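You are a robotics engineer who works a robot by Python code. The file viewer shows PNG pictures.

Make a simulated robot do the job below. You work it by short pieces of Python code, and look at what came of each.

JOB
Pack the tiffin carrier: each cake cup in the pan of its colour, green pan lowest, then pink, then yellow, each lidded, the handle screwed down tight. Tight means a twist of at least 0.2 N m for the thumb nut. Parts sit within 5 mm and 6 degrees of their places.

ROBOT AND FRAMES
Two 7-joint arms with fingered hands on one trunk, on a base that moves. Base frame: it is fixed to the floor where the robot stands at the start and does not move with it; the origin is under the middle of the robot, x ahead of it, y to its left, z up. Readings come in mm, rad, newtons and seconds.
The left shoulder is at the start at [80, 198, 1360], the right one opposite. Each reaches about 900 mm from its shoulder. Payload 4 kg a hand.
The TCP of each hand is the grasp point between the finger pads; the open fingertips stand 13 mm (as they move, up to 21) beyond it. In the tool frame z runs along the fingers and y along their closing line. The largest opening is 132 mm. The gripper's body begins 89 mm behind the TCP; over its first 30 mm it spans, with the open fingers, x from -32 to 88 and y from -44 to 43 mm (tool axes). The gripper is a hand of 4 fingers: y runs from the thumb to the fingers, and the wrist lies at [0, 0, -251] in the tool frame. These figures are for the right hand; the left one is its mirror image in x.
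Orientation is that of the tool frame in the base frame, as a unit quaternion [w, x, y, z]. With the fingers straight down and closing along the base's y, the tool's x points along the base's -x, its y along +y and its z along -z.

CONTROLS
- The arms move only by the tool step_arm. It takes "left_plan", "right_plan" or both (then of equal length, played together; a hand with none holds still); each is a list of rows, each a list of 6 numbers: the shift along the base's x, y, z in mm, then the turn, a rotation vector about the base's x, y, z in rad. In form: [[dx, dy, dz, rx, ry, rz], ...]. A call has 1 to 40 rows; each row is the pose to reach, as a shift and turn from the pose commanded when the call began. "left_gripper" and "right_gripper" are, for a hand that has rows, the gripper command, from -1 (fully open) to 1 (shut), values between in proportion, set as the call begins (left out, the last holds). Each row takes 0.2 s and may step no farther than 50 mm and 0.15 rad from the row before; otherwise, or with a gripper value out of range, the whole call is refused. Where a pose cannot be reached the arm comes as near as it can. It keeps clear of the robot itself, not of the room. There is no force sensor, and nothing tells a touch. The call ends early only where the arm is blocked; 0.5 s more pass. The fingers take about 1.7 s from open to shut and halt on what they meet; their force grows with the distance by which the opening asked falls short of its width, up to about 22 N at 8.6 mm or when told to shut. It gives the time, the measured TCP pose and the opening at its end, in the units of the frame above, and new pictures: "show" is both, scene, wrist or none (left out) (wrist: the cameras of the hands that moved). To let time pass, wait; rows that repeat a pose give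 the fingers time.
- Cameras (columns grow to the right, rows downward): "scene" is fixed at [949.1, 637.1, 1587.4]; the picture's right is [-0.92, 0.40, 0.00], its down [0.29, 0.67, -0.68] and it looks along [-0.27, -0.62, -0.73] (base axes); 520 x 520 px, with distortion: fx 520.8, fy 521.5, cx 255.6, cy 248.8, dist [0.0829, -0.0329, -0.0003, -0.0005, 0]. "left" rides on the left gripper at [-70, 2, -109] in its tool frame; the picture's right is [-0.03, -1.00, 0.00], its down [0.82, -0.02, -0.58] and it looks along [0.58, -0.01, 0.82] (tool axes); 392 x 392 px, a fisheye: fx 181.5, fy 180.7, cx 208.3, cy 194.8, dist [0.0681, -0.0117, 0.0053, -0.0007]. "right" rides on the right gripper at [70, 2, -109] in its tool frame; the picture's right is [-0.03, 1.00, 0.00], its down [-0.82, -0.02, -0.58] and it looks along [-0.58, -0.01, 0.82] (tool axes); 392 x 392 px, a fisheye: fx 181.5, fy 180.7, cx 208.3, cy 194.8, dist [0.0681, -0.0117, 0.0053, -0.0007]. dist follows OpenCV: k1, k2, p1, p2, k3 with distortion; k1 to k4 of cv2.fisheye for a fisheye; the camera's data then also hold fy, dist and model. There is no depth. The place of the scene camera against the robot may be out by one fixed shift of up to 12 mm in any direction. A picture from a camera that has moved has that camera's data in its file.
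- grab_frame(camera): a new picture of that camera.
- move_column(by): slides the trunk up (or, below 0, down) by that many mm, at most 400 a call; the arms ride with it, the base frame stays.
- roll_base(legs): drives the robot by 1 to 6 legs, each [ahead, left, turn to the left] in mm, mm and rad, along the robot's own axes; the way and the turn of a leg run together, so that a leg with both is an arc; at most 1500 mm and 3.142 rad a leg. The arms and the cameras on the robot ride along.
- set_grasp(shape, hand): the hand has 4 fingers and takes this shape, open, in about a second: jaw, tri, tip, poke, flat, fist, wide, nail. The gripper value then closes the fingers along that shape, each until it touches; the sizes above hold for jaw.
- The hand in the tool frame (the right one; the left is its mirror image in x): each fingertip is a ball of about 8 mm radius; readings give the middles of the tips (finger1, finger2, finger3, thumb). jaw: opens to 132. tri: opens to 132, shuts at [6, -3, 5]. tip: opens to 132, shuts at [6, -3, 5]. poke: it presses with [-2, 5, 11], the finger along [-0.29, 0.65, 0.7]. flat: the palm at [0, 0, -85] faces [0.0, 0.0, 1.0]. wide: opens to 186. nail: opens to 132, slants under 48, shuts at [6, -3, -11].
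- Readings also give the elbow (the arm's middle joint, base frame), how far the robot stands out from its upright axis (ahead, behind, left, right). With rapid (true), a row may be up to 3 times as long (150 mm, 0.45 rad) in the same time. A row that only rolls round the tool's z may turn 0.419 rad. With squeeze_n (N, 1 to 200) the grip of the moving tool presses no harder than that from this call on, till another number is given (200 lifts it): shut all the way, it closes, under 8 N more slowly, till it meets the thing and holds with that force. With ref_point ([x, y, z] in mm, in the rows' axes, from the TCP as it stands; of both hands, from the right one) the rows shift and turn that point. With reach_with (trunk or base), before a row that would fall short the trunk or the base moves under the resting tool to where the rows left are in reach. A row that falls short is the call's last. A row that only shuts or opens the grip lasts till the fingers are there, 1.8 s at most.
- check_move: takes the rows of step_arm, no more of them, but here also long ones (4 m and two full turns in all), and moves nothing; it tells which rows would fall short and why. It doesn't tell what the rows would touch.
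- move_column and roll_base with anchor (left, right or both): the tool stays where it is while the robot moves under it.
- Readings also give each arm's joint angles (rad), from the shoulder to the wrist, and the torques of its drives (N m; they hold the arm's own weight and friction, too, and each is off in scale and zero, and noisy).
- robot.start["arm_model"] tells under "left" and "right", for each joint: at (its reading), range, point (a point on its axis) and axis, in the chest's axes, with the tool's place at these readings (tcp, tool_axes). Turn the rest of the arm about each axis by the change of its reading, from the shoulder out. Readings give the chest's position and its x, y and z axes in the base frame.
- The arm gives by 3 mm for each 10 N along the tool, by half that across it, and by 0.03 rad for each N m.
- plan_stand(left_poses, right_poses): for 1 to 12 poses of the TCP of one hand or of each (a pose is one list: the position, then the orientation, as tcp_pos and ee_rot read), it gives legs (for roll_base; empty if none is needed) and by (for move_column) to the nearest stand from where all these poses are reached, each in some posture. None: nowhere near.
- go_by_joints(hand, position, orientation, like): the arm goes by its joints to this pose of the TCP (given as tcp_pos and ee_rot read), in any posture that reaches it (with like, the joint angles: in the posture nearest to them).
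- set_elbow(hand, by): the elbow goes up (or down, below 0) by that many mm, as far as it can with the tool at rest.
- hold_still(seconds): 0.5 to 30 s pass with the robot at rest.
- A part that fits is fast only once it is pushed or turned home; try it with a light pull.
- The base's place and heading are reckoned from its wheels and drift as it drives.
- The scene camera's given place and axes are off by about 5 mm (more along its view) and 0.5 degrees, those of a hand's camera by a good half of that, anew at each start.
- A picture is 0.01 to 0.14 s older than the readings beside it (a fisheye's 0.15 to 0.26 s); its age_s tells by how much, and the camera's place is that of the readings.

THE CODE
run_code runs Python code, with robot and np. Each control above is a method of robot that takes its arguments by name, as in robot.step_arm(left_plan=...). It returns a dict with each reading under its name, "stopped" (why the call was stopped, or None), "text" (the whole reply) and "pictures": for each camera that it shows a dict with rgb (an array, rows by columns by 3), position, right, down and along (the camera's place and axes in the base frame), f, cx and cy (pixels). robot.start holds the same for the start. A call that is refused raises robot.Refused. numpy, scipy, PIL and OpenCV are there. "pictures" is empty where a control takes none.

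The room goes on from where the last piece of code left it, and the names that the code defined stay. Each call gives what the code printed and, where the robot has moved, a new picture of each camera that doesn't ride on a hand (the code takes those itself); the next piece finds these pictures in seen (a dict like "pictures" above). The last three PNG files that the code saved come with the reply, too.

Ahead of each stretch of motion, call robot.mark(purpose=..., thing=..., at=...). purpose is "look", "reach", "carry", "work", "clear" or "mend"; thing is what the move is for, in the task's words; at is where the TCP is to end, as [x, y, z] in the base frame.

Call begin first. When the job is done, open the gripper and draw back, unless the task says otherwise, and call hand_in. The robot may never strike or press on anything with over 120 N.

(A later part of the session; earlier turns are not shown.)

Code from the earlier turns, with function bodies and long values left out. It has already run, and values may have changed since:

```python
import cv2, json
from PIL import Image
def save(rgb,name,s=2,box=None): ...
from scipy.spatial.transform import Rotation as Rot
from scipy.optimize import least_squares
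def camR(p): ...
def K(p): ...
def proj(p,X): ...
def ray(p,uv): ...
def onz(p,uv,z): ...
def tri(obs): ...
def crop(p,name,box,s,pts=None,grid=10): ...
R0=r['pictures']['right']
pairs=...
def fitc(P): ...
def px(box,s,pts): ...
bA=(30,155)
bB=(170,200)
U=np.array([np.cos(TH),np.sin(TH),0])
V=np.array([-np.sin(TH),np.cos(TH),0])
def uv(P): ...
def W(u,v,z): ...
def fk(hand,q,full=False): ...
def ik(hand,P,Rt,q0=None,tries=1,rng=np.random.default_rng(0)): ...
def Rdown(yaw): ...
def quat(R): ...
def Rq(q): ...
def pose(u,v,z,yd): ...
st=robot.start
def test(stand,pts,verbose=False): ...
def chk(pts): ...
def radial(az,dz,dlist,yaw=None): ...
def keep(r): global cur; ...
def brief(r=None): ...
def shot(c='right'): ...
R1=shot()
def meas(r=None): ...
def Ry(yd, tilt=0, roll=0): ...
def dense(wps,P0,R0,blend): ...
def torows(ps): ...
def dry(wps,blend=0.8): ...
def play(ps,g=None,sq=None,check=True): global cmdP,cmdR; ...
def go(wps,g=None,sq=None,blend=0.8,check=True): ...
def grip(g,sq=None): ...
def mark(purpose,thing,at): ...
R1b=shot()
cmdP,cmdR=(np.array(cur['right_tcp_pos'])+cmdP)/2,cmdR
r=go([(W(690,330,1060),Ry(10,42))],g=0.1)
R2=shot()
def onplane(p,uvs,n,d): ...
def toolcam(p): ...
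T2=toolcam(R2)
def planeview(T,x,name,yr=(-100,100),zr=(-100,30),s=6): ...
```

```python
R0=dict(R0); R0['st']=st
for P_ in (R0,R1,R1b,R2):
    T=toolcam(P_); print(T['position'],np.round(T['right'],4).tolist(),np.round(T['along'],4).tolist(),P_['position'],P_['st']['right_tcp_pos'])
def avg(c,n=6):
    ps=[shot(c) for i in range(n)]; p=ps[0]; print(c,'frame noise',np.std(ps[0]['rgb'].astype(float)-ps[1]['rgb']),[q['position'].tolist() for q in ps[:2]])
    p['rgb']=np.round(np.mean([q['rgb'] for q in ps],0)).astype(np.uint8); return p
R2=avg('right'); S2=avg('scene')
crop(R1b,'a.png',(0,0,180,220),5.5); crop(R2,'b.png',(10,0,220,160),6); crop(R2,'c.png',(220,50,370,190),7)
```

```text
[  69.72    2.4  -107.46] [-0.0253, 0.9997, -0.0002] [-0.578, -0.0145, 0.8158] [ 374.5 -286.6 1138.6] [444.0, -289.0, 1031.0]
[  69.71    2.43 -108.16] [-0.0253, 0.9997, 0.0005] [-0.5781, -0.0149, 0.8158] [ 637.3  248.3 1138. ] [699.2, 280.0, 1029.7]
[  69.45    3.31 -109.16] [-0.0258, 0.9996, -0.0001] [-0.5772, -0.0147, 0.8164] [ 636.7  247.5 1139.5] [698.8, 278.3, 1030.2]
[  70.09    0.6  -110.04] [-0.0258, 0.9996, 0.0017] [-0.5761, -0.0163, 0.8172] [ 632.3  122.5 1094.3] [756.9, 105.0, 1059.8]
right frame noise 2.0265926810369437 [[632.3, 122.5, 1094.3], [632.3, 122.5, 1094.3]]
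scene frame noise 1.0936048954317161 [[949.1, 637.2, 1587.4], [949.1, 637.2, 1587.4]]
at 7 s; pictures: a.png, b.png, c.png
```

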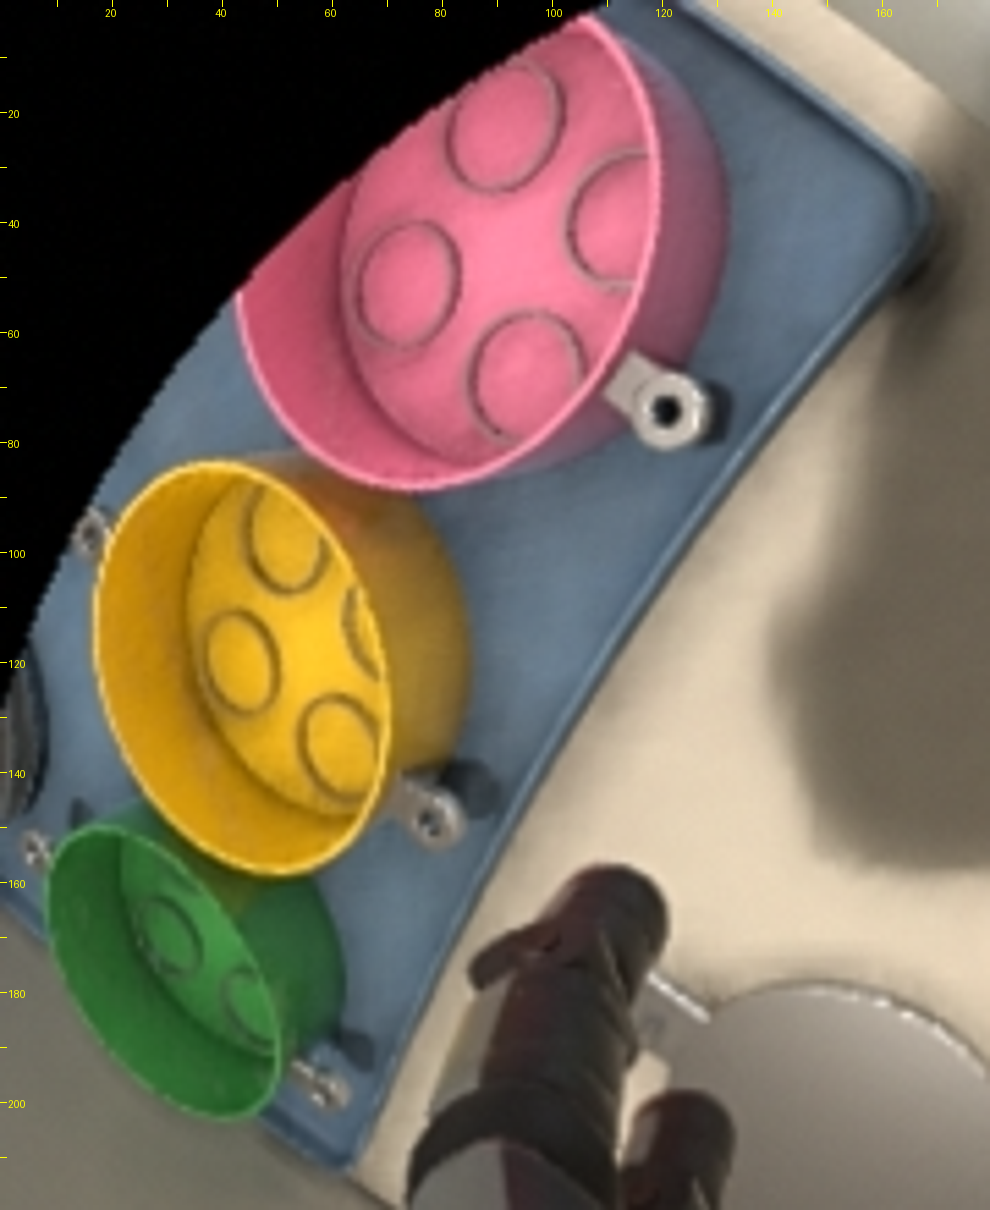

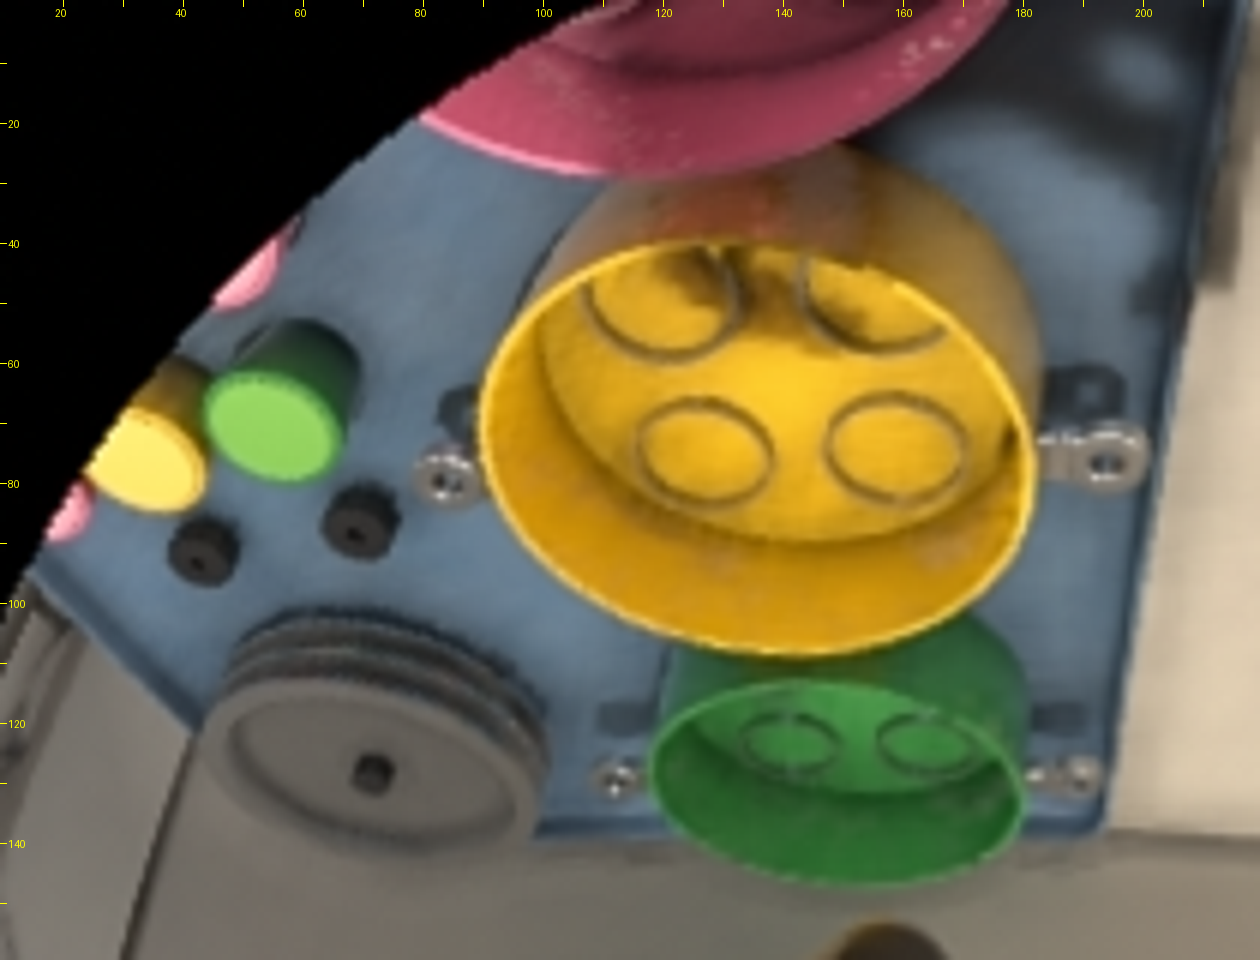

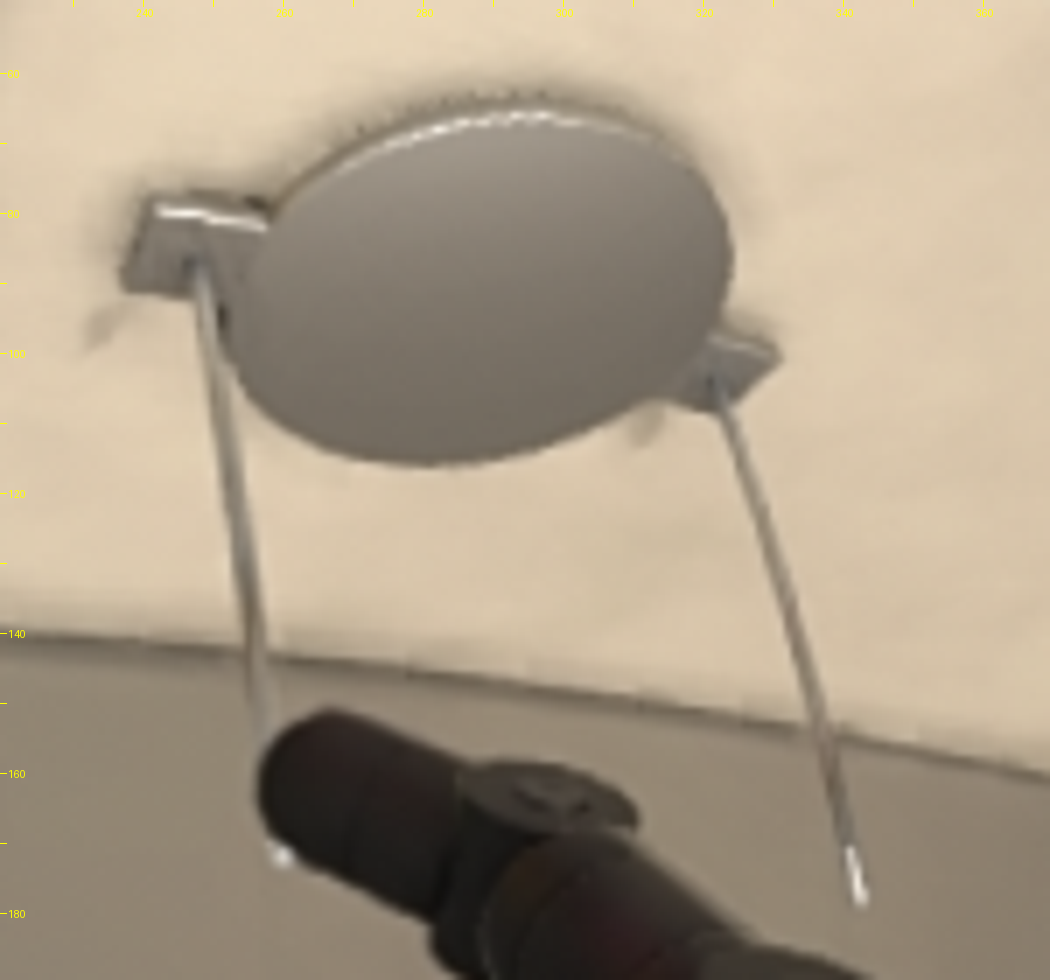

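```python
VIEWS={'S':(S2,'scene',1),'R0':(R0,'hand',0),'R1':(R1b,'hand',1),'R2':(R2,'hand',1)}
OBS=[]  # (view,name,uv,sigma)
def add(view,box,s,d,sig=0.6):
    for k,v in d.items(): OBS.append((view,k,px(box,s,[v])[0] if s else np.array(v,float),sig))
for k,(a,b) in pairs.items():
    if k=='rod': continue
    kk={'earY':'eY-','earG':'eG-'}.get(k,k); add('S',0,0,{kk:a}); add('R0',0,0,{kk:b})
add('R0',0,0,{'rt2':(379,298)},1); add('S',0,0,{'rt1':(142.3,292),'rt2':(134,417),'rb1':(158,360),'rb2':(154.3,476.5)},1)
add('S',bA,7,{'eG+':(394,1030),'eY+':(1059,973),'G+-':(364,766),'G--':(588,750),'Y+-':(961,723)})
add('S',bB,7,{'eP-':(640,113),'eP+':(718,612),'Y--':(196,392),'P+-':(556,367),'P--':(766,350)})
add('R1',(0,0),5.5,{'eP+':(668,411),'eY+':(432,820),'eY-':(93,533),'eG+':(326,1085),'eG-':(38,850),'P--':(505,125),'P+-':(408,287),'P++':(527,378),'Y--':(285,535),'Y+-':(240,662),'Y++':(342,747),'G+-':(168,936)})
add('R1',(0,0),2.5,{'rb2':(455,570),'rt2':(433,744)},1)
add('R2',(10,0),6,{'eY-':(443,481),'eY+':(1105,462),'Y+-':(705,452),'Y++':(896,447),'eG-':(617,779),'eG+':(1083,776),'G+-':(790,745),'G++':(928,745),'knob':(370,778),'n1':(198,562),'n2':(355,533),'g4':(273,425),'y2':(147,465)})
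add('R2',(220,50),7,{'rb1':(197,262),'rt1':(282,856),'rb2':(716,385),'rt2':(861,902)},1)
CAL={'hand':np.zeros(6),'scene':np.zeros(6),0:np.zeros(3),1:np.zeros(3)}
def corr(p,kind,stand=None,cal=None):
    cal=cal or CAL; d=cal[kind]; C=camR(p); u_,s_,vt=np.linalg.svd(C); C=u_@vt
    pos=np.array(p['position'])+C.T@d[:3]; C=Rot.from_rotvec(d[3:]/1000).as_matrix()@C
    if kind=='hand' and stand is not None:
        e=cal[stand]; Rz=Rot.from_euler('z',e[2]/1000).as_matrix(); c0=np.array([750.,0,0]); pos=Rz@(pos-c0)+c0+[e[0],e[1],0]; C=C@Rz.T
    q=dict(p); q['position']=pos; q['right'],q['down'],q['along']=C; return q
def view(n,cal=None): p,k,s=VIEWS[n]; return corr(p,k,s,cal)
names=sorted({o[1] for o in OBS if sum(x[1]==o[1] for x in OBS)>1})
X0=np.array([tri([(view(o[0]),o[2]) for o in OBS if o[1]==n])[0] for n in names])
def unpack(x): return {'hand':x[:6],'scene':x[6:12],0:x[12:15],1:np.zeros(3)},x[15:].reshape(-1,3)
def res(x):
    cal,X=unpack(x); out=[x[:3]/2,x[3:6]/4,x[6:9]/9,x[9:12]/9,x[12:15]/15]
    for vn in VIEWS:
        oo=[o for o in OBS if o[0]==vn and o[1] in names]
        out.append(((proj(view(vn,cal),X[[names.index(o[1]) for o in oo]])-[o[2] for o in oo])/np.array([o[3] for o in oo])[:,None]).ravel())
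    return np.concatenate(out)
o=least_squares(res,np.r_[np.zeros(15),X0.ravel()],loss='soft_l1'); CAL,X=unpack(o.x); print(CAL,np.std(o.fun))
PT=dict(zip(names,X))
for n in names: print(n,uv(PT[n])[0].round(1),end='; ')
```

```text
{'hand': array([-0.22, -0.26, -0.17,  1.16,  1.05, -1.52]), 'scene': array([12.52,  8.24, -1.95, -2.9 ,  0.9 ,  5.28]), 0: array([ 3.7 , 11.13,  6.56]), 1: array([0., 0., 0.])} 0.3758222694807298
G+- [969.1 200.  815.4]; P+- [642.3 197.9 813.3]; P-- [580.9 194.6 810.7]; Y++ [804.4 259.1 814.8]; Y+- [805.7 198.4 813.8]; Y-- [745.3 198.3 814.7]; eG+ [937.2 323.1 850.2]; eG- [937.7 137.5 852.5]; eP+ [610.7 320.3 849.6]; eY+ [774.1 321.6 851.8]; eY- [774.8 135.4 852.4]; g1 [558.7 -12.8 839.4]; g2 [689.2  40.8 840.4]; g3 [624.6  28.1 839. ]; g4 [754.1  80.8 840.3]; knob [934.9  21.7 846.4]; n1 [816.6   2.3 824. ]; n2 [816.   71.9 824. ]; p1 [755.5 -22.7 840.4]; p2 [624.4 -23.8 839.5]; p3 [689.   92.  839.8]; p4 [559.2  91.2 838.4]; rb1 [814.6 430.7 816.9]; rb2 [812.7 617.2 817.2]; rt1 [813.  430.7 999.2]; rt2 [ 811.5  617.2 1000.9]; y1 [689.9 -10.8 840.3]; y2 [756.1  29.4 840.1]; y3 [559.   39.7 839.2]; y4 [624.4  79.1 838.9];
at 7 s; pictures: none, as the robot has not moved
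```

```python
from scipy.ndimage import map_coordinates, gaussian_filter1d
def circ(c,r,ang): return np.c_[c[0]+r*np.cos(ang),c[1]+r*np.sin(ang),np.full(len(ang),c[2])]
def chan(p,mode):
    f=p['rgb'].astype(float)
    if mode=='lum': return f.mean(2)
    if mode=='max': return f.max(2)
    if mode=='sat': return f.max(2)-f.min(2)
def edges(p,c,r,mode,kind,w=2.5,n=72,thr=4,ang=None):
    ang=np.linspace(0,2*np.pi,n,endpoint=False) if ang is None else ang
    q=proj(p,circ(c,r,ang)); t=proj(p,circ(c,r,ang+.01))-q; nn=np.c_[t[:,1],-t[:,0]]; nn/=np.linalg.norm(nn,axis=1)[:,None]
    nn*=np.sign(((proj(p,circ(c,r+1,ang))-q)*nn).sum(1))[:,None]
    s=np.arange(-w-3,w+3.01,.1); I=chan(p,mode); out=[]; H,Wd=I.shape
    for a,b,an in zip(q,nn,ang):
        if not(4<a[0]<Wd-5 and 4<a[1]<H-5): continue
        if p['model']=='fisheye' and np.hypot(a[0]-p['cx'],a[1]-p['cy'])>208: continue
        pr=map_coordinates(I,[a[1]+b[1]*s,a[0]+b[0]*s],order=1,mode='nearest')
        if kind in('ridge','valley'): g=-gaussian_filter1d(pr,7,order=2)*100*(1 if kind=='ridge' else -1)
        else: g=gaussian_filter1d(pr,6,order=1)*10; g={'fall':-g,'rise':g,'abs':abs(g)}[kind]
        m=abs(s)<=w; i=np.argmax(np.where(m,g,-1e9))
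        if g[i]>thr and abs(s[i])<w-.15: out.append(np.r_[a+b*s[i],b,an])
    return np.array(out).reshape(-1,5)
def cres(p,E,c,r):
    P=onz(p,E[:,:2],c[2]); an=np.arctan2(P[:,1]-c[1],P[:,0]-c[0]); 
    q=proj(p,circ(c,r,an)); t=proj(p,circ(c,r,an+.01))-q; nn=np.c_[t[:,1],-t[:,0]]; nn/=np.linalg.norm(nn,axis=1)[:,None]
    return ((q-E[:,:2])*nn).sum(1)
def fitcirc(ps,c,r,mode,kind,fixz=False,fixr=False,ws=(3,2,1.2),thr=4,ang=None):
    x=np.r_[c,r].astype(float); free=[0,1]+([] if fixz else [2])+([] if fixr else [3])
    for w in ws:
        Es=[edges(p,x[:3],x[3],mode,kind,w,thr=thr,ang=ang) for p in ps]
        def f(y): z=x.copy(); z[free]=y; return np.concatenate([cres(p,E,z[:3],z[3]) for p,E in zip(ps,Es) if len(E)])
        o=least_squares(f,x[free],loss='cauchy',f_scale=.3); x[free]=o.x
    return x,Es,np.median(abs(o.fun))
def rep(n,x,Es,e): print(n,uv(x[:3])[0].round(1),'r',round(x[3],1),[len(E) for E in Es],round(e,2))
vs={k:view(k) for k in VIEWS}
for n,c,vv in (('P',W(611,227,859),('S','R1')),('Y',W(775,228.5,859),('S','R1','R2')),('G',W(937.5,230,859),('S','R1','R2'))):
    rep('rim'+n,*fitcirc([vs[k] for k in vv],c,74,'lum','ridge'))
for n,vv in (('P--',('S','R1')),('P+-',('S','R1')),('Y+-',('S','R1','R2')),('Y++',('R1','R2')),('G+-',('S','R2'))):
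    rep(n,*fitcirc([vs[k] for k in vv],PT[n],21,'sat','valley'))
for n in ('g1','y3','p4','p2','g3','y4','y1','g2','p3','g4','y2','p1'):
    rep(n,*fitcirc([vs[k] for k in (('S','R0')+(('R2',) if n in('g4','y2') else ()))],PT[n],21,'max','fall',ws=(2,1.5,1.2)))
```

```text
rimP [611.7 226.7 859.7] r 73.5 [56, 39] 0.2
rimY [775.5 228.6 861.4] r 73.3 [69, 59, 68] 0.2
rimG [938.  230.9 863.5] r 73.3 [72, 70, 69] 0.32
P-- [582.2 198.  813.6] r 18.8 [22, 32] 0.15
P+- [642.6 195.8 812.6] r 21.1 [68, 72] 0.2
Y+- [805.9 198.9 815.8] r 20.9 [72, 72, 72] 0.11
Y++ [805.7 259.1 816. ] r 20.8 [62, 72] 0.1
G+- [968.4 201.  816.5] r 20.7 [53, 63] 0.2
g1 [558.  -13.4 843.5] r 21.3 [13, 70] 0.2
y3 [559.4  40.7 839.7] r 22.7 [36, 72] 0.1
p4 [558.7  92.5 839.7] r 22.4 [47, 50] 0.1
p2 [626.2 -22.4 839.4] r 22.6 [9, 65] 0.08
g3 [624.9  29.3 840.1] r 21.2 [23, 72] 0.17
y4 [624.8  81.4 839.7] r 22.9 [42, 61] 0.2
y1 [691.5 -10.1 839.9] r 23.0 [42, 72] 0.19
g2 [690.5  41.9 840.8] r 20.7 [36, 72] 0.3
p3 [689.6  93.5 840.5] r 22.0 [67, 72] 0.2
g4 [754.9  82.  840.9] r 20.8 [66, 72, 57] 0.22
y2 [755.1  30.1 840.6] r 22.1 [72, 72, 29] 0.28
p1 [755.6 -21.2 840.5] r 22.0 [72, 71] 0.22
at 7 s; pictures: none, as the robot has not moved
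```

```python
T2=toolcam(R2); T2['position']=np.array([69.7,2.2,-108.7])
def pairtri(T,a,b):
    Tb=dict(T); Tb['position']=T['position']+[36,0,0]; return tri([(T,a),(Tb,b)])
for a,b in (((338,421),(352,535)),((745,409),(712,525)),((395,412),(416,518)),((669,406),(654,514))):
    print(pairtri(T2,*px((0,0),2.5,[a,b])))
print(onplane(T2,px((0,0),2.5,[(840,487)]),np.array([1.,0,0]),28))
crop(R2,'a.png',(60,140,370,330),4)
for z in (808,810,812,814):
    c=W(689.6,93.5,z); e=onz(vs['S'],px((150,135),8,[(520,680),(545,705),(585,715),(625,703),(648,675)]),z); print(z,np.linalg.norm(e-c,axis=1))
    c=W(754.9,82,z); e=onz(vs['R2'],px((10,0),6,[(240,350),(270,326),(310,320),(345,338),(360,370)]),z); print(z,np.linalg.norm(e-c,axis=1))
```

```text
(array([ 23.58, -46.73, -13.38]), [array([-3.9,  0.5]), array([ 3.3, -0.6])])
(array([ 26.22,  53.58, -15.92]), [array([-0.6, -0.1]), array([0.5, 0.1])])
(array([ 19.74, -32.94,  -1.51]), [array([0.1, 0.1]), array([-0.1, -0.1])])
(array([20.2 , 39.79, -2.34]), [array([0.6, 0.2]), array([-0.5, -0.1])])
[[ 28.    57.85 -51.14]]
808 [17.73 14.28 13.37 13.83 16.61]
808 [26.67 18.3  14.53 13.11 13.82]
810 [17.64 15.6  15.42 15.32 16.61]
810 [25.51 18.49 16.16 15.01 14.46]
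812 [17.8  17.08 17.47 16.93 16.88]
812 [24.49 18.9  17.87 16.93 15.35]
814 [18.19 18.66 19.53 18.64 17.4 ]
814 [23.62 19.52 19.63 18.86 16.44]
at 7 s; pictures: a.png
```

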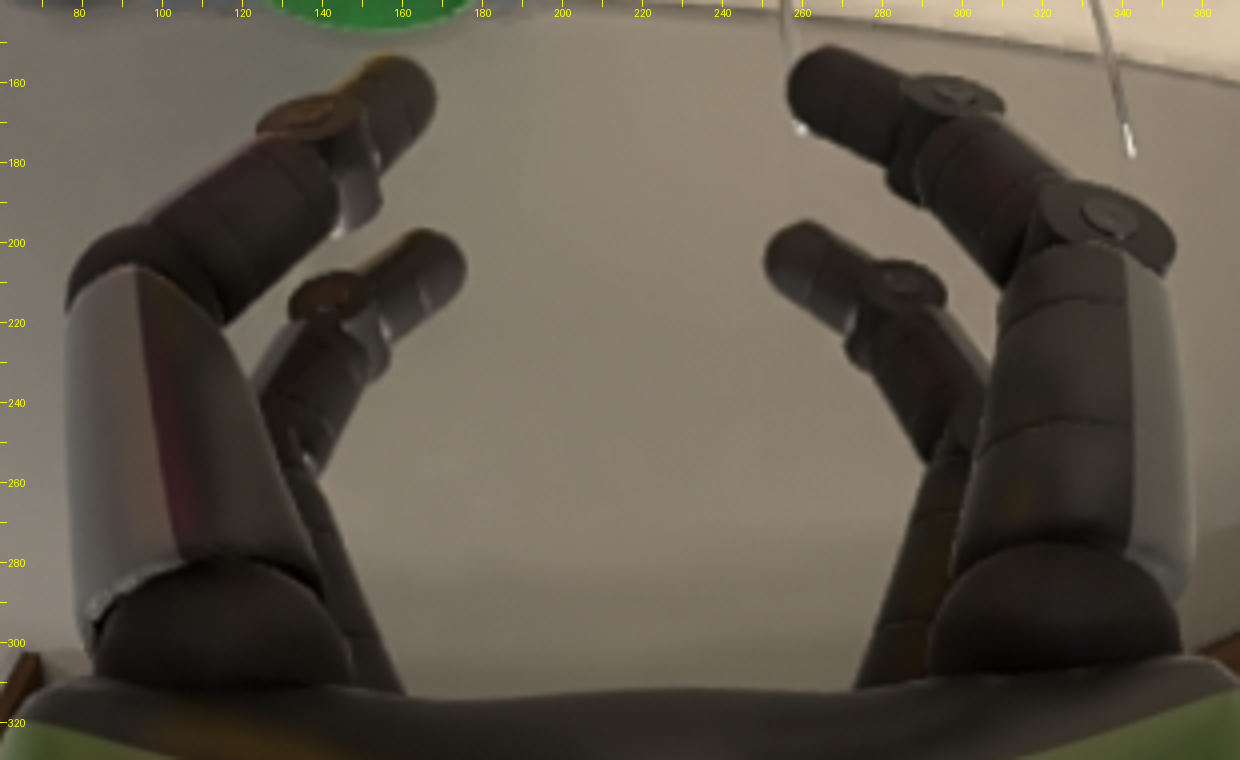

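```python
from scipy.optimize import brentq, fsolve
BASE=np.array([27.,-100.]); LL=(56.,36.,24.2)
def fj(y,z=5.):
    def ch(a):
        t=[a[0],a[0]-a[1],a[0]-1.68*a[1]]; P=[BASE]
        for l,an in zip(LL,t): P.append(P[-1]+l*np.array([np.sin(an),np.cos(an)]))
        return np.array(P)
    a=fsolve(lambda a: ch(a)[-1]-[y,z],[.5,.6]); return ch(a)
print(fj(36.6).round(1).tolist(),fj(29).round(1).tolist(),fj(21).round(1).tolist(),fj(8).round(1).tolist())
_fc={}
def fingerpts(x,s,y):
    k=round(y,1)
    if k not in _fc:
        J=fj(k); t=np.linspace(0,1,9)[:,None]
        _fc[k]=(np.r_[J[3]+(J[2]-J[3])*t,J[2]+(J[1]-J[2])*t,J[1]+(J[0]-J[1])*t],np.r_[np.linspace(8,8.5,9),np.full(9,9),np.full(9,10.5)])
    P,r=_fc[k]; return np.c_[np.full(len(P),x),s*P[:,0],P[:,1]],r
def dcup(P,c,zb):
    rho=np.hypot(P[:,0]-c[0],P[:,1]-c[1]); h=P[:,2]-zb
    rr=17.3+5.2*np.clip(h,0,26)/26; a=(rho-rr)*.98; b=h-28
    return np.where((a>-2)&(b>-2),np.hypot(a+2,b+2)-2,np.maximum(a,b))
def dpan(P,c,zr):
    rho=np.hypot(P[:,0]-c[0],P[:,1]-c[1]); a=abs(rho-73.4)-1; b=P[:,2]-zr
    return np.where((a>0)&(b>0),np.hypot(a,b),np.maximum(a,b))
def clear(mode,al,dep,drop,inw,op=1.5):
    # pan frame, cup at +x; al>0: fingers point outward; mode: x of the cup in the hand (+ = outer pair), 0 = four fingers
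    a=np.radians(al); zt=np.array([np.sin(a),0,-np.cos(a)]); xo=np.array([np.cos(a),0,np.sin(a)]); R=np.c_[xo,[0,1,0],zt]
    out=[]
    if mode==0:
        dz=18*abs(np.sin(a)); G=np.array([43-inw,0,814+drop+28-dep-dz]); O=G-R@[0,0,5]
        ys={x:np.sqrt((8.15+17.3+5.2*(28-dep-dz+x*np.sin(a))/26)**2-(x*np.cos(a))**2) for x in(18,-18)}; y=max(ys.values())+op*1.3; ys={18:y,-18:y}
    else:
        G=np.array([43-inw,0,814+drop+28-dep]); O=G-R@[mode,0,5]; y=8.15+17.3+5.2*min(28-dep,26)/26+op; ys={18:y,-18:y}
    Ps=[];rs=[]
    for x in (18,-18):
        P,r=fingerpts(x,1,ys[x]); Ps.append(P@R.T+O); rs.append(r)
    P=np.concatenate(Ps); r=np.concatenate(rs)
    return (dpan(P,(0,0),861)-r).min(),(dcup(P,(0,43),814)-r).min()
for mode,als in ((0,(-10,0,10,20)),(18,(-30,-25,-20,-15,-10,-5,0,10)),(-18,(45,50,55,60,65,70))):
    for al in als:
        print(mode,al,[tuple(np.round(clear(mode,al,4.5,drop,1.5),1).tolist()) for drop in (0,3,6,9,12)])
```

```text
[[27.0, -100.0], [54.3, -51.1], [49.6, -15.4], [36.6, 5.0]] [[27.0, -100.0], [51.1, -49.5], [43.7, -14.2], [29.0, 5.0]] [[27.0, -100.0], [47.1, -47.7], [37.0, -13.1], [21.0, 5.0]] [[27.0, -100.0], [38.9, -45.3], [25.3, -11.9], [8.0, 5.0]]
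0 -10 [(-9.2, -2.6), (-9.2, -1.8), (-9.2, -0.9), (-9.2, 0.6), (-9.2, 2.7)]
0 0 [(-9.3, -3.4), (-9.0, -2.3), (-7.7, -1.0), (-6.3, 0.6), (-5.2, 2.6)]
0 10 [(-6.3, -6.8), (-6.3, -5.5), (-6.1, -4.1), (-4.5, -2.6), (-3.5, -1.1)]
0 20 [(-3.4, -10.2), (-3.4, -9.1), (-3.4, -7.8), (-2.5, -6.3), (-1.5, -4.7)]
18 -30 [(-7.8, 5.5), (-7.6, 8.5), (-5.4, 11.5), (-4.6, 13.0), (-2.4, 14.1)]
18 -25 [(-6.5, 2.7), (-5.9, 5.7), (-4.3, 8.7), (-3.2, 11.7), (-1.1, 14.1)]
18 -20 [(-4.8, -0.2), (-4.3, 2.8), (-3.0, 5.8), (-1.9, 8.8), (0.1, 11.8)]
18 -15 [(-3.3, -3.2), (-2.7, -0.2), (-1.8, 2.8), (-0.7, 5.8), (1.3, 8.8)]
18 -10 [(-1.9, -6.2), (-1.2, -3.2), (-0.6, -0.2), (0.6, 2.8), (2.4, 5.8)]
18 -5 [(-0.4, -9.4), (0.2, -6.4), (0.6, -3.4), (1.7, -0.4), (3.4, 2.6)]
18 0 [(1.0, -12.5), (1.6, -9.5), (1.8, -6.5), (2.8, -3.5), (4.3, -0.5)]
18 10 [(3.7, -16.4), (3.8, -15.8), (3.9, -12.8), (4.7, -9.8), (6.0, -6.8)]
-18 45 [(-6.0, 2.4), (-3.0, 4.7), (-0.0, 6.9), (3.0, 9.2), (6.0, 11.4)]
-18 50 [(-3.9, 0.8), (-0.9, 3.4), (2.1, 5.7), (5.1, 8.1), (8.1, 10.5)]
-18 55 [(-1.5, -0.9), (1.4, 1.8), (4.3, 4.5), (7.2, 7.0), (10.2, 9.5)]
-18 60 [(1.2, -2.6), (3.8, 0.1), (6.6, 2.9), (9.4, 5.7), (11.4, 8.3)]
-18 65 [(3.8, -4.3), (6.2, -1.6), (8.9, 1.3), (10.8, 4.2), (11.8, 7.1)]
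-18 70 [(4.9, -6.0), (7.4, -3.3), (8.6, -0.4), (9.1, 2.5), (9.9, 5.4)]
at 7 s; pictures: none, as the robot has not moved
```

```python
MNT=dict(position=np.array([69.7,2.2,-108.7]),right=np.array([-0.0256,0.99967,0.0002]),along=np.array([-0.5772,-0.0149,0.8165]))
MNT['along']/=np.linalg.norm(MNT['along']); MNT['right']-=MNT['along']*(MNT['right']@MNT['along']); MNT['right']/=np.linalg.norm(MNT['right']); MNT['down']=np.cross(MNT['along'],MNT['right'])
def tcam(p,cal=None): q=dict(p); q.update(MNT); return corr(q,'hand',None,cal)
def sil(T,c,r,ang):
    d=np.array(c)-T['position']; D=np.linalg.norm(d); d=d/D; a=T['right']-d*(T['right']@d); a/=np.linalg.norm(a); b=np.cross(d,a)
    s=r/D; return proj(T,T['position']+100*(np.sqrt(1-s*s)*d+s*(np.cos(ang)[:,None]*a+np.sin(ang)[:,None]*b)))
for P_,nm in ((R2,'a.png'),(R1b,'b.png')):
    T=tcam(P_); pts=np.concatenate([sil(T,c,8,np.linspace(0,6.28,40)) for c in P_['st']['right_fingertips']])
    crop(P_,nm,(90,140,340,230),5.5,pts)
crop(R0,'c.png',(195,135,275,245),9)
```

```text
at 7 s; pictures: a.png, b.png, c.png
```

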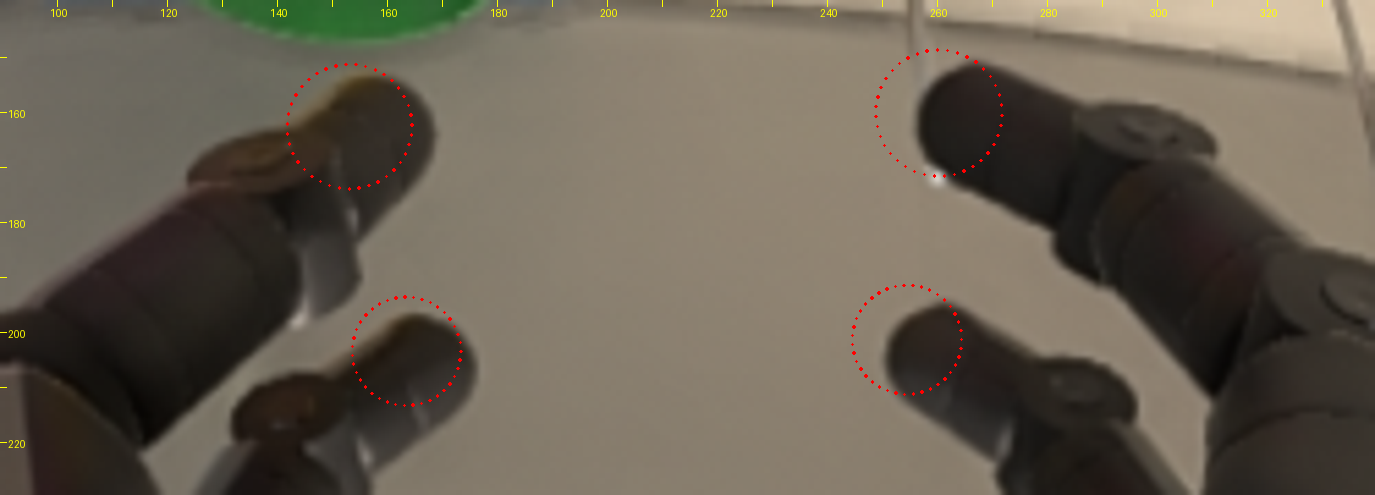

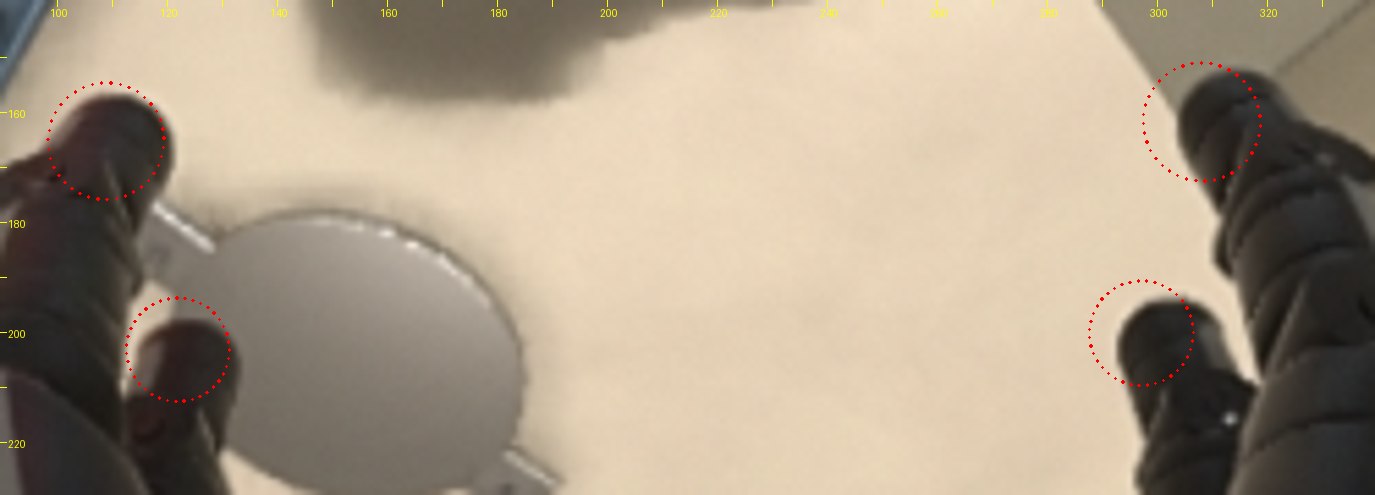

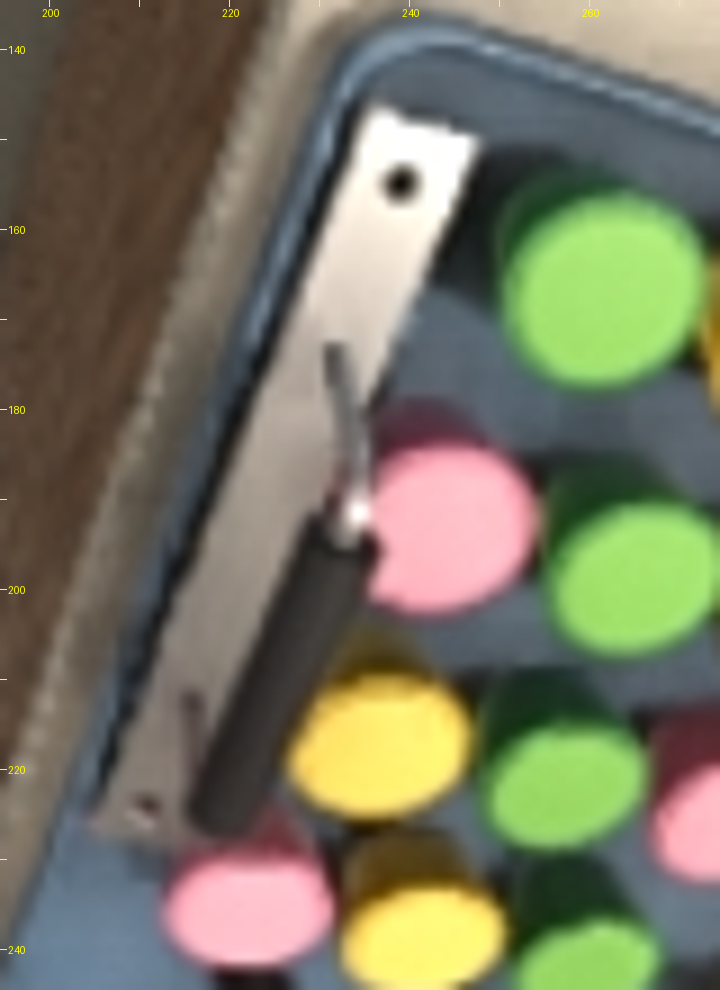

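```python
def tipfit(p,c0,a0,a1,r0):
    I=chan(p,'lum'); x=np.r_[c0,r0]
    for it in range(3):
        E=[]
        for a in np.radians(np.linspace(a0,a1,25)):
            d=np.array([np.cos(a),np.sin(a)]); s=np.arange(x[2]-4,x[2]+4,.1)
            g=gaussian_filter1d(map_coordinates(I,[x[1]+d[1]*s,x[0]+d[0]*s],order=1),6,order=1); E.append(x[:2]+d*s[np.argmax(g)])
        E=np.array(E); x=least_squares(lambda x:np.hypot(*(E-x[:2]).T)-x[2],x,loss='cauchy',f_scale=.3).x
    return x
TIPS=[]
for P_,spec in ((R2,[((266,161),130,290,9.5),((259.5,203),130,290,8.5),((167.5,205),-110,50,8.5),((158.5,163),-110,50,9.5)]),(R1b,[((313,162),160,310,9),((301.5,202),160,320,8),((125,205.5),-140,20,8),((111.5,166),-130,20,9)])):
    for c,(c0,a0,a1,r0) in zip(P_['st']['right_fingertips'],spec):
        x=tipfit(P_,c0,a0,a1,r0); TIPS.append((np.array(c),x)); T=tcam(P_); print(c,x,proj(T,c)[0],'r',x[2]/181*np.linalg.norm(np.array(c)-T['position']))
```

```text
[18.2, 36.6, 4.9] [267.24 162.18  11.02] [260.18 160.1 ] r 7.887040853627937
[-18.1, 36.6, 5.2] [260.6  204.91   9.95] [254.38 201.27] r 8.137754618960768
[-18.0, -36.7, 4.9] [165.67 207.03  10.2 ] [163.44 203.36] r 8.390149028160188
[18.3, -38.3, 5.2] [157.43 164.55  11.12] [153.1  162.54] r 8.072591443740984
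[17.4, 74.4, 5.3] [314.36 163.03  10.81] [307.95 161.71] r 8.652772016581547
[-18.1, 74.1, 5.1] [302.7  203.71  10.03] [297.   200.06] r 8.921226265126846
[-17.2, -73.7, 5.0] [123.54 206.97   9.59] [121.89 203.09] r 8.5889768503477
[18.6, -74.0, 5.3] [110.38 167.34  10.73] [108.83 165.17] r 8.67722831041297
at 7 s; pictures: none, as the robot has not moved
```

```python
add('R0',(195,135),9,{'hh1':(400,184),'hh2':(147,805),'hl1':(334,348),'hl2':(190,695)})
def BA(ref=1,verbose=True):
    global CAL,PT
    stands=sorted({s for p,k,s in VIEWS.values() if k=='hand'}-{ref})
    names=sorted({o[1] for o in OBS if sum(x[1]==o[1] for x in OBS)>1}); idx={n:i for i,n in enumerate(names)}
    for s in stands: CAL.setdefault(s,np.zeros(3))
    X0=np.array([tri([(view(o[0]),o[2]) for o in OBS if o[1]==n])[0] for n in names]); ns=12+3*len(stands)
    def unpack(x):
        cal={'hand':x[:6],'scene':x[6:12],ref:np.zeros(3)}
        for i,s in enumerate(stands): cal[s]=x[12+3*i:15+3*i]
        return cal,x[ns:].reshape(-1,3)
    pre={vn:[o for o in OBS if o[0]==vn and o[1] in idx] for vn in VIEWS}
    pre={vn:([idx[o[1]] for o in oo],np.array([o[2] for o in oo]),np.array([o[3] for o in oo])[:,None]) for vn,oo in pre.items() if oo}
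    tp=np.array([t[0] for t in TIPS]); tu=np.array([t[1][:2] for t in TIPS])
    def res(x):
        cal,X=unpack(x); out=[x[:3]/3,x[3:6]/4,x[6:9]/9,x[9:12]/9,x[12:ns]/15,((proj(tcam(R2,cal),tp)-tu)/0.9).ravel()]
        for vn,(i,q,s) in pre.items(): out.append(((proj(view(vn,cal),X[i])-q)/s).ravel())
        return np.concatenate(out)
    o=least_squares(res,np.r_[CAL['hand'],CAL['scene'],np.concatenate([CAL[s] for s in stands]),X0.ravel()],loss='soft_l1'); CAL,X=unpack(o.x); PT=dict(zip(names,X))
    if verbose:
        print(CAL,'rms',np.std(o.fun).round(2),'tips',(proj(tcam(R2),tp)-tu).round(1).tolist(),'cam in tool',tcam(R2)['position'])
        for n in names: print(n,uv(PT[n])[0].round(1),end='; ')
        print()
BA(); vs={k:view(k) for k in VIEWS}
for n in ('hh1','hh2','hl1','hl2'): print(n,uv(onz(vs['R0'],[o[2] for o in OBS if o[1]==n],815)))
print(uv(onplane(vs['S'],px((150,135),8,[(555,135),(832,122),(515,270),(875,260)]),V,-68)))
print(uv(onplane(vs['R0'],px((195,135),9,[(345,535),(222,820)]),V,-68)))
```

```text
{'hand': array([-3.65, -2.48,  3.06, -0.04,  2.8 , -1.1 ]), 'scene': array([ 9.19,  9.32, -0.52, -3.49,  1.19,  4.89]), 1: array([0., 0., 0.]), 0: array([5.49, 9.15, 6.12])} rms 0.46 tips [[-0.5, 0.6], [-0.7, -0.5], [1.3, -0.5], [-0.7, 0.4], [0.3, 1.4], [0.0, -0.7], [0.6, -0.8], [0.4, 0.1]] cam in tool [  70.05   -1.44 -104.77]
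G+- [974.  195.5 810.5]; P+- [645.5 193.1 807.7]; P-- [583.7 189.7 804.8]; Y++ [807.9 255.3 810.4]; Y+- [809.8 194.1 808.9]; Y-- [749.1 193.6 809.4]; eG+ [941.9 319.4 845.5]; eG- [942.5 132.7 847.6]; eP+ [613.7 316.6 844.6]; eY+ [777.9 318.1 847.2]; eY- [778.7 130.4 847.5]; g1 [561.8 -17.8 834.9]; g2 [692.7  35.6 835.6]; g3 [627.8  23.  834.3]; g4 [757.9  75.7 835.4]; knob [939.5  16.3 841.6]; n1 [820.5  -3.1 819.3]; n2 [820.1  66.8 819. ]; p1 [759.2 -28.  835.7]; p2 [627.6 -29.  834.9]; p3 [692.5  87.  834.8]; p4 [562.4  86.3 833.6]; rb1 [818.7 427.6 812.3]; rb2 [816.8 614.9 812.1]; rt1 [817.  427.8 995.5]; rt2 [815.6 614.9 996.4]; y1 [693.4 -16.  835.6]; y2 [759.8  24.1 835.3]; y3 [562.1  34.7 834.6]; y4 [627.7  74.1 834. ]; 
hh1 [[560.25 -61.14 815.  ]]
hh2 [[748.47 -59.74 815.  ]]
hl1 [[601.66 -60.91 815.  ]]
hl2 [[707.37 -60.71 815.  ]]
[[690.74 -68.   866.2 ]
 [612.   -68.   865.47]
 [704.75 -68.   819.38]
 [599.35 -68.   815.55]]
[[600.43 -68.   892.56]
 [671.46 -68.   897.17]]
at 7 s; pictures: none, as the robot has not moved
```

```python
ZT=807.   # tray floor
CUPS={n:np.r_[uv(PT[n])[0][:2],ZT] for n in PT if n[0] in 'gyp' and n[1].isdigit()}
PANS={'p':np.array([614.6,223,856.]),'y':np.array([778.3,224.3,856.]),'g':np.array([942.2,226,856.])}
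M_=np.array([U,V,[0,0,1.]])   # base -> uvz
def seg(P,a,b):
    a=np.array(a,float); d=np.array(b)-a; t=np.clip((P-a)@d/(d@d),0,1); return np.linalg.norm(P-a-t[:,None]*d,axis=1)
def dcyl(P,c,r,top): 
    a=np.hypot(P[:,0]-c[0],P[:,1]-c[1])-r; b=P[:,2]-top; return np.where((a>0)&(b>0),np.hypot(a,b),np.maximum(a,b))
def obst(P,skip=(),cups=None):
    D={}
    for n,c in (cups or CUPS).items():
        if n not in skip: D[n]=dcup(P,c,c[2])
    for n,c in PANS.items():
        D['pan'+n]=dpan(P,c,c[2]); D['ear'+n]=np.minimum(dcyl(P,(c[0],c[1]-93.5),11,c[2]-8),dcyl(P,(c[0],c[1]+93.5),11,c[2]-8))
    if 'handle' not in skip: D['handle']=np.minimum.reduce([seg(P,(601.7,-61,810),(601.7,-61,868))-3,seg(P,(707.4,-61,810),(707.4,-61,868))-3,seg(P,(604,-61,869),(705,-61,869))-3,seg(P,(616,-61,869),(693,-61,869))-7.5])
    D['lids']=dcyl(P,(939.5,16.3),78,846); D['nuts']=np.minimum(dcyl(P,(820.5,-3),12,820),dcyl(P,(820,67),12,820))
    D['rods']=np.minimum(seg(P,(818,428,810),(817,428,996)),seg(P,(816,615,810),(816,615,996)))-3
    D['wall']=1066-P[:,0]; D['floor']=P[:,2]-ZT
    return D
_b=[(x,y,z,14) for x in(-19,0,20) for y in(-30,0,30) for z in(-99,-120,-140)]+[(x,y,-104,15) for x in(48,73) for y in(-12,12)]+[(0,0,z,44) for z in(-165,-190,-215)]+[(0,0,-251,62)]
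BODY=np.array(_b,float)
def handpts(y1,y2=None):
    y2=y1 if y2 is None else y2
    F=[fingerpts(x,s,y) for x,y in((18,y1),(-18,y2)) for s in(1,-1)]
    return np.concatenate([f[0] for f in F]+[BODY[:,:3]]),np.concatenate([f[1] for f in F]+[BODY[:,3]])
def hclear(P,R,y,skip=(),cups=None):
    H,r=handpts(y); Q=(H@R.T+P)@M_.T; D={k:(v-r).min() for k,v in obst(Q,skip,cups).items()}; k=min(D,key=D.get); return round(D[k],1),k
def Rlean(psi,lean,pair):
    # hand's body leans toward azimuth psi (deg from u); pair +1: camera-side fingers are the low ones
    return Ry(psi+180,lean) if pair>0 else Ry(psi,-lean)
def pinch(G,R,pair): return G-R@np.array([18.*pair,0,5])
DEP=5.5
def pickclear(n,psi,gam,pair,cups=None):
    c=(cups or CUPS)[n]; R=Rlean(psi,gam,pair); G=W(c[0],c[1],c[2]+28-DEP)
    return min(hclear(pinch(G+[0,0,h],R,pair),R,34,(n,),cups) for h in (0,10,25,45,70))
cups=dict(CUPS)
for n in ('p4','p3','p2','p1','y4','y3','y2','y1','g4','g3','g2','g1'):
    for gam in (12,24,35):
        print(n,gam,' '.join('%d:%4.1f'%(psi,pickclear(n,psi,gam,-1,cups)[0]) for psi in range(-165,181,30)))
    cups.pop(n)
    if not cups: break
```

```text
p4 12 -165:-11.0 -135:-6.0 -105:-1.9 -75:-0.6 -45: 0.0 -15:-11.1 15:-10.3 45:-6.0 75:-3.6 105:-4.0 135:-6.0 165:-10.6
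p4 24 -165:-11.3 -135: 1.2 -105:-1.8 -75: 1.5 -45:-0.1 -15:-11.3 15:-10.0 45: 1.1 75:-2.8 105: 2.5 135: 1.1 165:-10.3
p4 35 -165:-11.5 -135: 1.4 -105:-1.8 -75:-0.5 -45: 0.5 -15:-11.5 15:-9.6 45: 3.0 75:-3.5 105:-1.0 135: 6.3 165:-9.9
p3 12 -165:-11.1 -135:-6.0 -105:-1.8 -75:-2.3 -45:-6.0 -15:-11.1 15:-10.8 45:-6.0 75:-4.0 105:-3.7 135:-6.0 165:-10.6
p3 24 -165:-11.3 -135: 1.2 -105:-1.6 -75:-2.2 -45: 1.2 -15:-11.3 15:-10.4 45: 1.1 75:-2.8 105:-3.1 135: 1.1 165:-10.2
p3 35 -165:-11.5 -135: 0.8 -105:-1.6 -75:-2.3 -45: 1.2 -15:-11.5 15:-10.1 45: 3.4 75:-3.6 105:-3.7 135: 2.5 165:-9.9
p2 12 -165:-12.7 -135:-14.4 -105:-6.0 -75:-3.9 -45:-9.0 -15:-10.2 15:-10.7 45:-14.5 75:-8.3 105:-6.7 135:-5.8 165:-10.9
p2 24 -165:-11.9 -135:-12.3 -105:-14.1 -75:-2.4 -45:-11.0 -15:-9.9 15:-11.0 45:-11.1 75:-14.6 105:-6.4 135:-3.8 165:-11.2
p2 35 -165:-14.3 -135:-10.5 -105:-14.2 -75:-3.0 -45:-9.8 -15:-9.9 15:-11.2 45:-9.8 75:-14.3 105:-6.5 135:-3.3 165:-11.4
p1 12 -165:-9.8 -135:-6.0 -105:-3.3 -75:-4.1 -45:-6.0 -15:-10.3 15:-10.5 45:-5.9 75:-1.4 105: 1.3 135:-1.7 165:-11.0
p1 24 -165:-9.4 -135: 1.1 -105:-2.5 -75:-4.5 -45: 1.1 -15:-10.0 15:-10.8 45: 1.2 75:-1.3 105:-1.8 135:-2.4 165:-11.3
p1 35 -165:-9.2 -135: 3.5 -105:-3.2 -75:-3.3 -45: 0.0 -15:-9.6 15:-11.0 45: 1.7 75:-1.3 105:-1.1 135:-0.6 165:-11.5
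y4 12 -165:-11.1 -135:-9.5 -105:-2.5 -75: 7.3 -45:-5.2 -15:-11.1 15:-11.1 45:-6.0 75:-4.1 105:-3.8 135:-6.0 165:-10.9
y4 24 -165:-11.3 -135:-7.4 -105:-0.4 -75: 5.5 -45:-2.9 -15:-11.3 15:-10.7 45: 0.8 75: 2.5 105: 2.7 135: 1.1 165:-10.5
y4 35 -165:-11.5 -135:-4.0 -105: 3.0 -75: 3.7 -45: 0.6 -15:-11.5 15:-10.3 45:-3.8 75: 8.9 105: 9.0 135: 3.6 165:-10.2
y3 12 -165:-10.2 -135:-6.0 -105:-1.5 -75: 3.4 -45: 5.0 -15:-10.5 15:-9.5 45:-6.0 75:-3.3 105:-3.7 135:-6.0 165:-9.8
y3 24 -165:-10.5 -135: 1.2 -105:-1.3 -75: 1.5 -45: 3.3 -15:-10.8 15:-9.2 45: 1.1 75:-2.6 105: 2.8 135: 1.1 165:-9.4
y3 35 -165:-10.7 -135: 1.8 -105:-1.3 -75:-0.5 -45: 1.4 -15:-11.0 15:-9.1 45: 3.5 75:-3.3 105: 7.9 135: 7.0 165:-9.3
y2 12 -165:-11.1 -135:-6.0 -105:-5.0 -75:-2.4 -45:-6.0 -15:-9.5 15:-11.1 45:-5.7 75:-1.1 105: 4.2 135: 6.0 165:-10.2
y2 24 -165:-11.0 -135: 1.1 -105:-1.7 -75: 3.4 -45: 1.1 -15:-9.1 15:-11.3 45: 1.3 75:-0.3 105: 2.2 135: 4.4 165:-10.6
y2 35 -165:-10.6 -135: 4.3 -105:-2.3 -75: 4.2 -45: 7.1 -15:-8.8 15:-11.5 45:-0.1 75:-0.2 105: 0.3 135: 2.5 165:-10.8
y1 12 -165:-10.8 -135:-6.0 -105:-4.2 -75:-3.3 -45:-13.4 -15:-14.4 15:-14.1 45:-9.0 75:-1.1 105:-13.3 135:-9.6 165:-15.0
y1 24 -165:-10.4 -135:-1.5 -105: 2.5 -75:-3.4 -45:-15.5 -15:-14.8 15:-12.3 45:-12.9 75: 0.2 105:-11.1 135:-13.2 165:-15.6
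y1 35 -165:-12.7 -135:-3.5 -105: 7.3 -75:-12.6 -45:-12.8 -15:-13.9 15:-14.9 45:-10.4 75: 2.6 105:-5.7 135:-15.3 165:-14.3
g4 12 -165:-10.4 -135: 1.5 -105:11.7 -75:-6.3 -45:-5.5 -15:-7.9 15: 9.6 45:11.9 75:-2.0 105: 9.0 135: 1.2 165:-5.3
g4 24 -165:-7.4 -135: 3.6 -105:11.7 -75:-4.0 -45:-3.0 -15:-8.8 15: 4.6 45:14.5 75: 4.1 105:11.2 135:-3.1 165:-2.6
g4 35 -165:-3.8 -135: 6.9 -105:11.7 -75:-0.3 -45:-0.0 -15:-7.6 15:-0.7 45:14.5 75:10.6 105:12.0 135:-7.3 165: 0.1
g3 12 -165:11.9 -135:-6.0 -105:-3.1 -75:-2.7 -45: 7.6 -15:-0.8 15:10.4 45:12.0 75:-1.0 105:-2.3 135:-6.0 165:-4.2
g3 24 -165:11.0 -135: 1.3 -105: 2.3 -75:-3.1 -45: 5.3 -15: 4.8 15:14.5 45:14.5 75: 1.4 105:-2.2 135: 1.2 165: 2.8
g3 35 -165: 7.6 -135: 6.6 -105: 7.7 -75:-3.7 -45: 2.6 -15: 7.1 15:14.5 45:14.5 75:-0.6 105:-2.2 135: 4.2 165: 9.7
g2 12 -165:14.5 -135:14.5 -105:14.5 -75:14.5 -45:14.5 -15:14.5 15:14.5 45:14.5 75:14.5 105:14.5 135:14.5 165:14.5
g2 24 -165:14.5 -135:14.5 -105:14.5 -75:14.5 -45:14.5 -15:14.5 15:14.5 45:14.5 75:14.5 105:14.5 135:14.5 165:14.5
g2 35 -165:14.5 -135:14.5 -105:14.5 -75:14.5 -45:14.5 -15:14.5 15:14.5 45:14.5 75:14.5 105:14.5 135:14.5 165:14.5
g1 12 -165:-9.1 -135:-2.0 -105: 5.8 -75:14.5 -45:14.5 -15:14.5 15: 6.8 45: 0.8 75:-10.1 105: 6.4 135:14.5 165: 3.8
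g1 24 -165:-6.9 -135: 0.6 -105:-2.0 -75:14.5 -45:14.5 -15:14.5 15:-2.6 45: 3.3 75:-5.1 105: 8.5 135:14.5 165: 6.0
g1 35 -165:-1.6 -135: 2.4 -105:-9.3 -75: 5.9 -45:14.5 -15:11.9 15:-11.4 45: 3.4 75: 0.3 105:12.4 135:14.5 165: 9.4
at 7 s; pictures: none, as the robot has not moved
```

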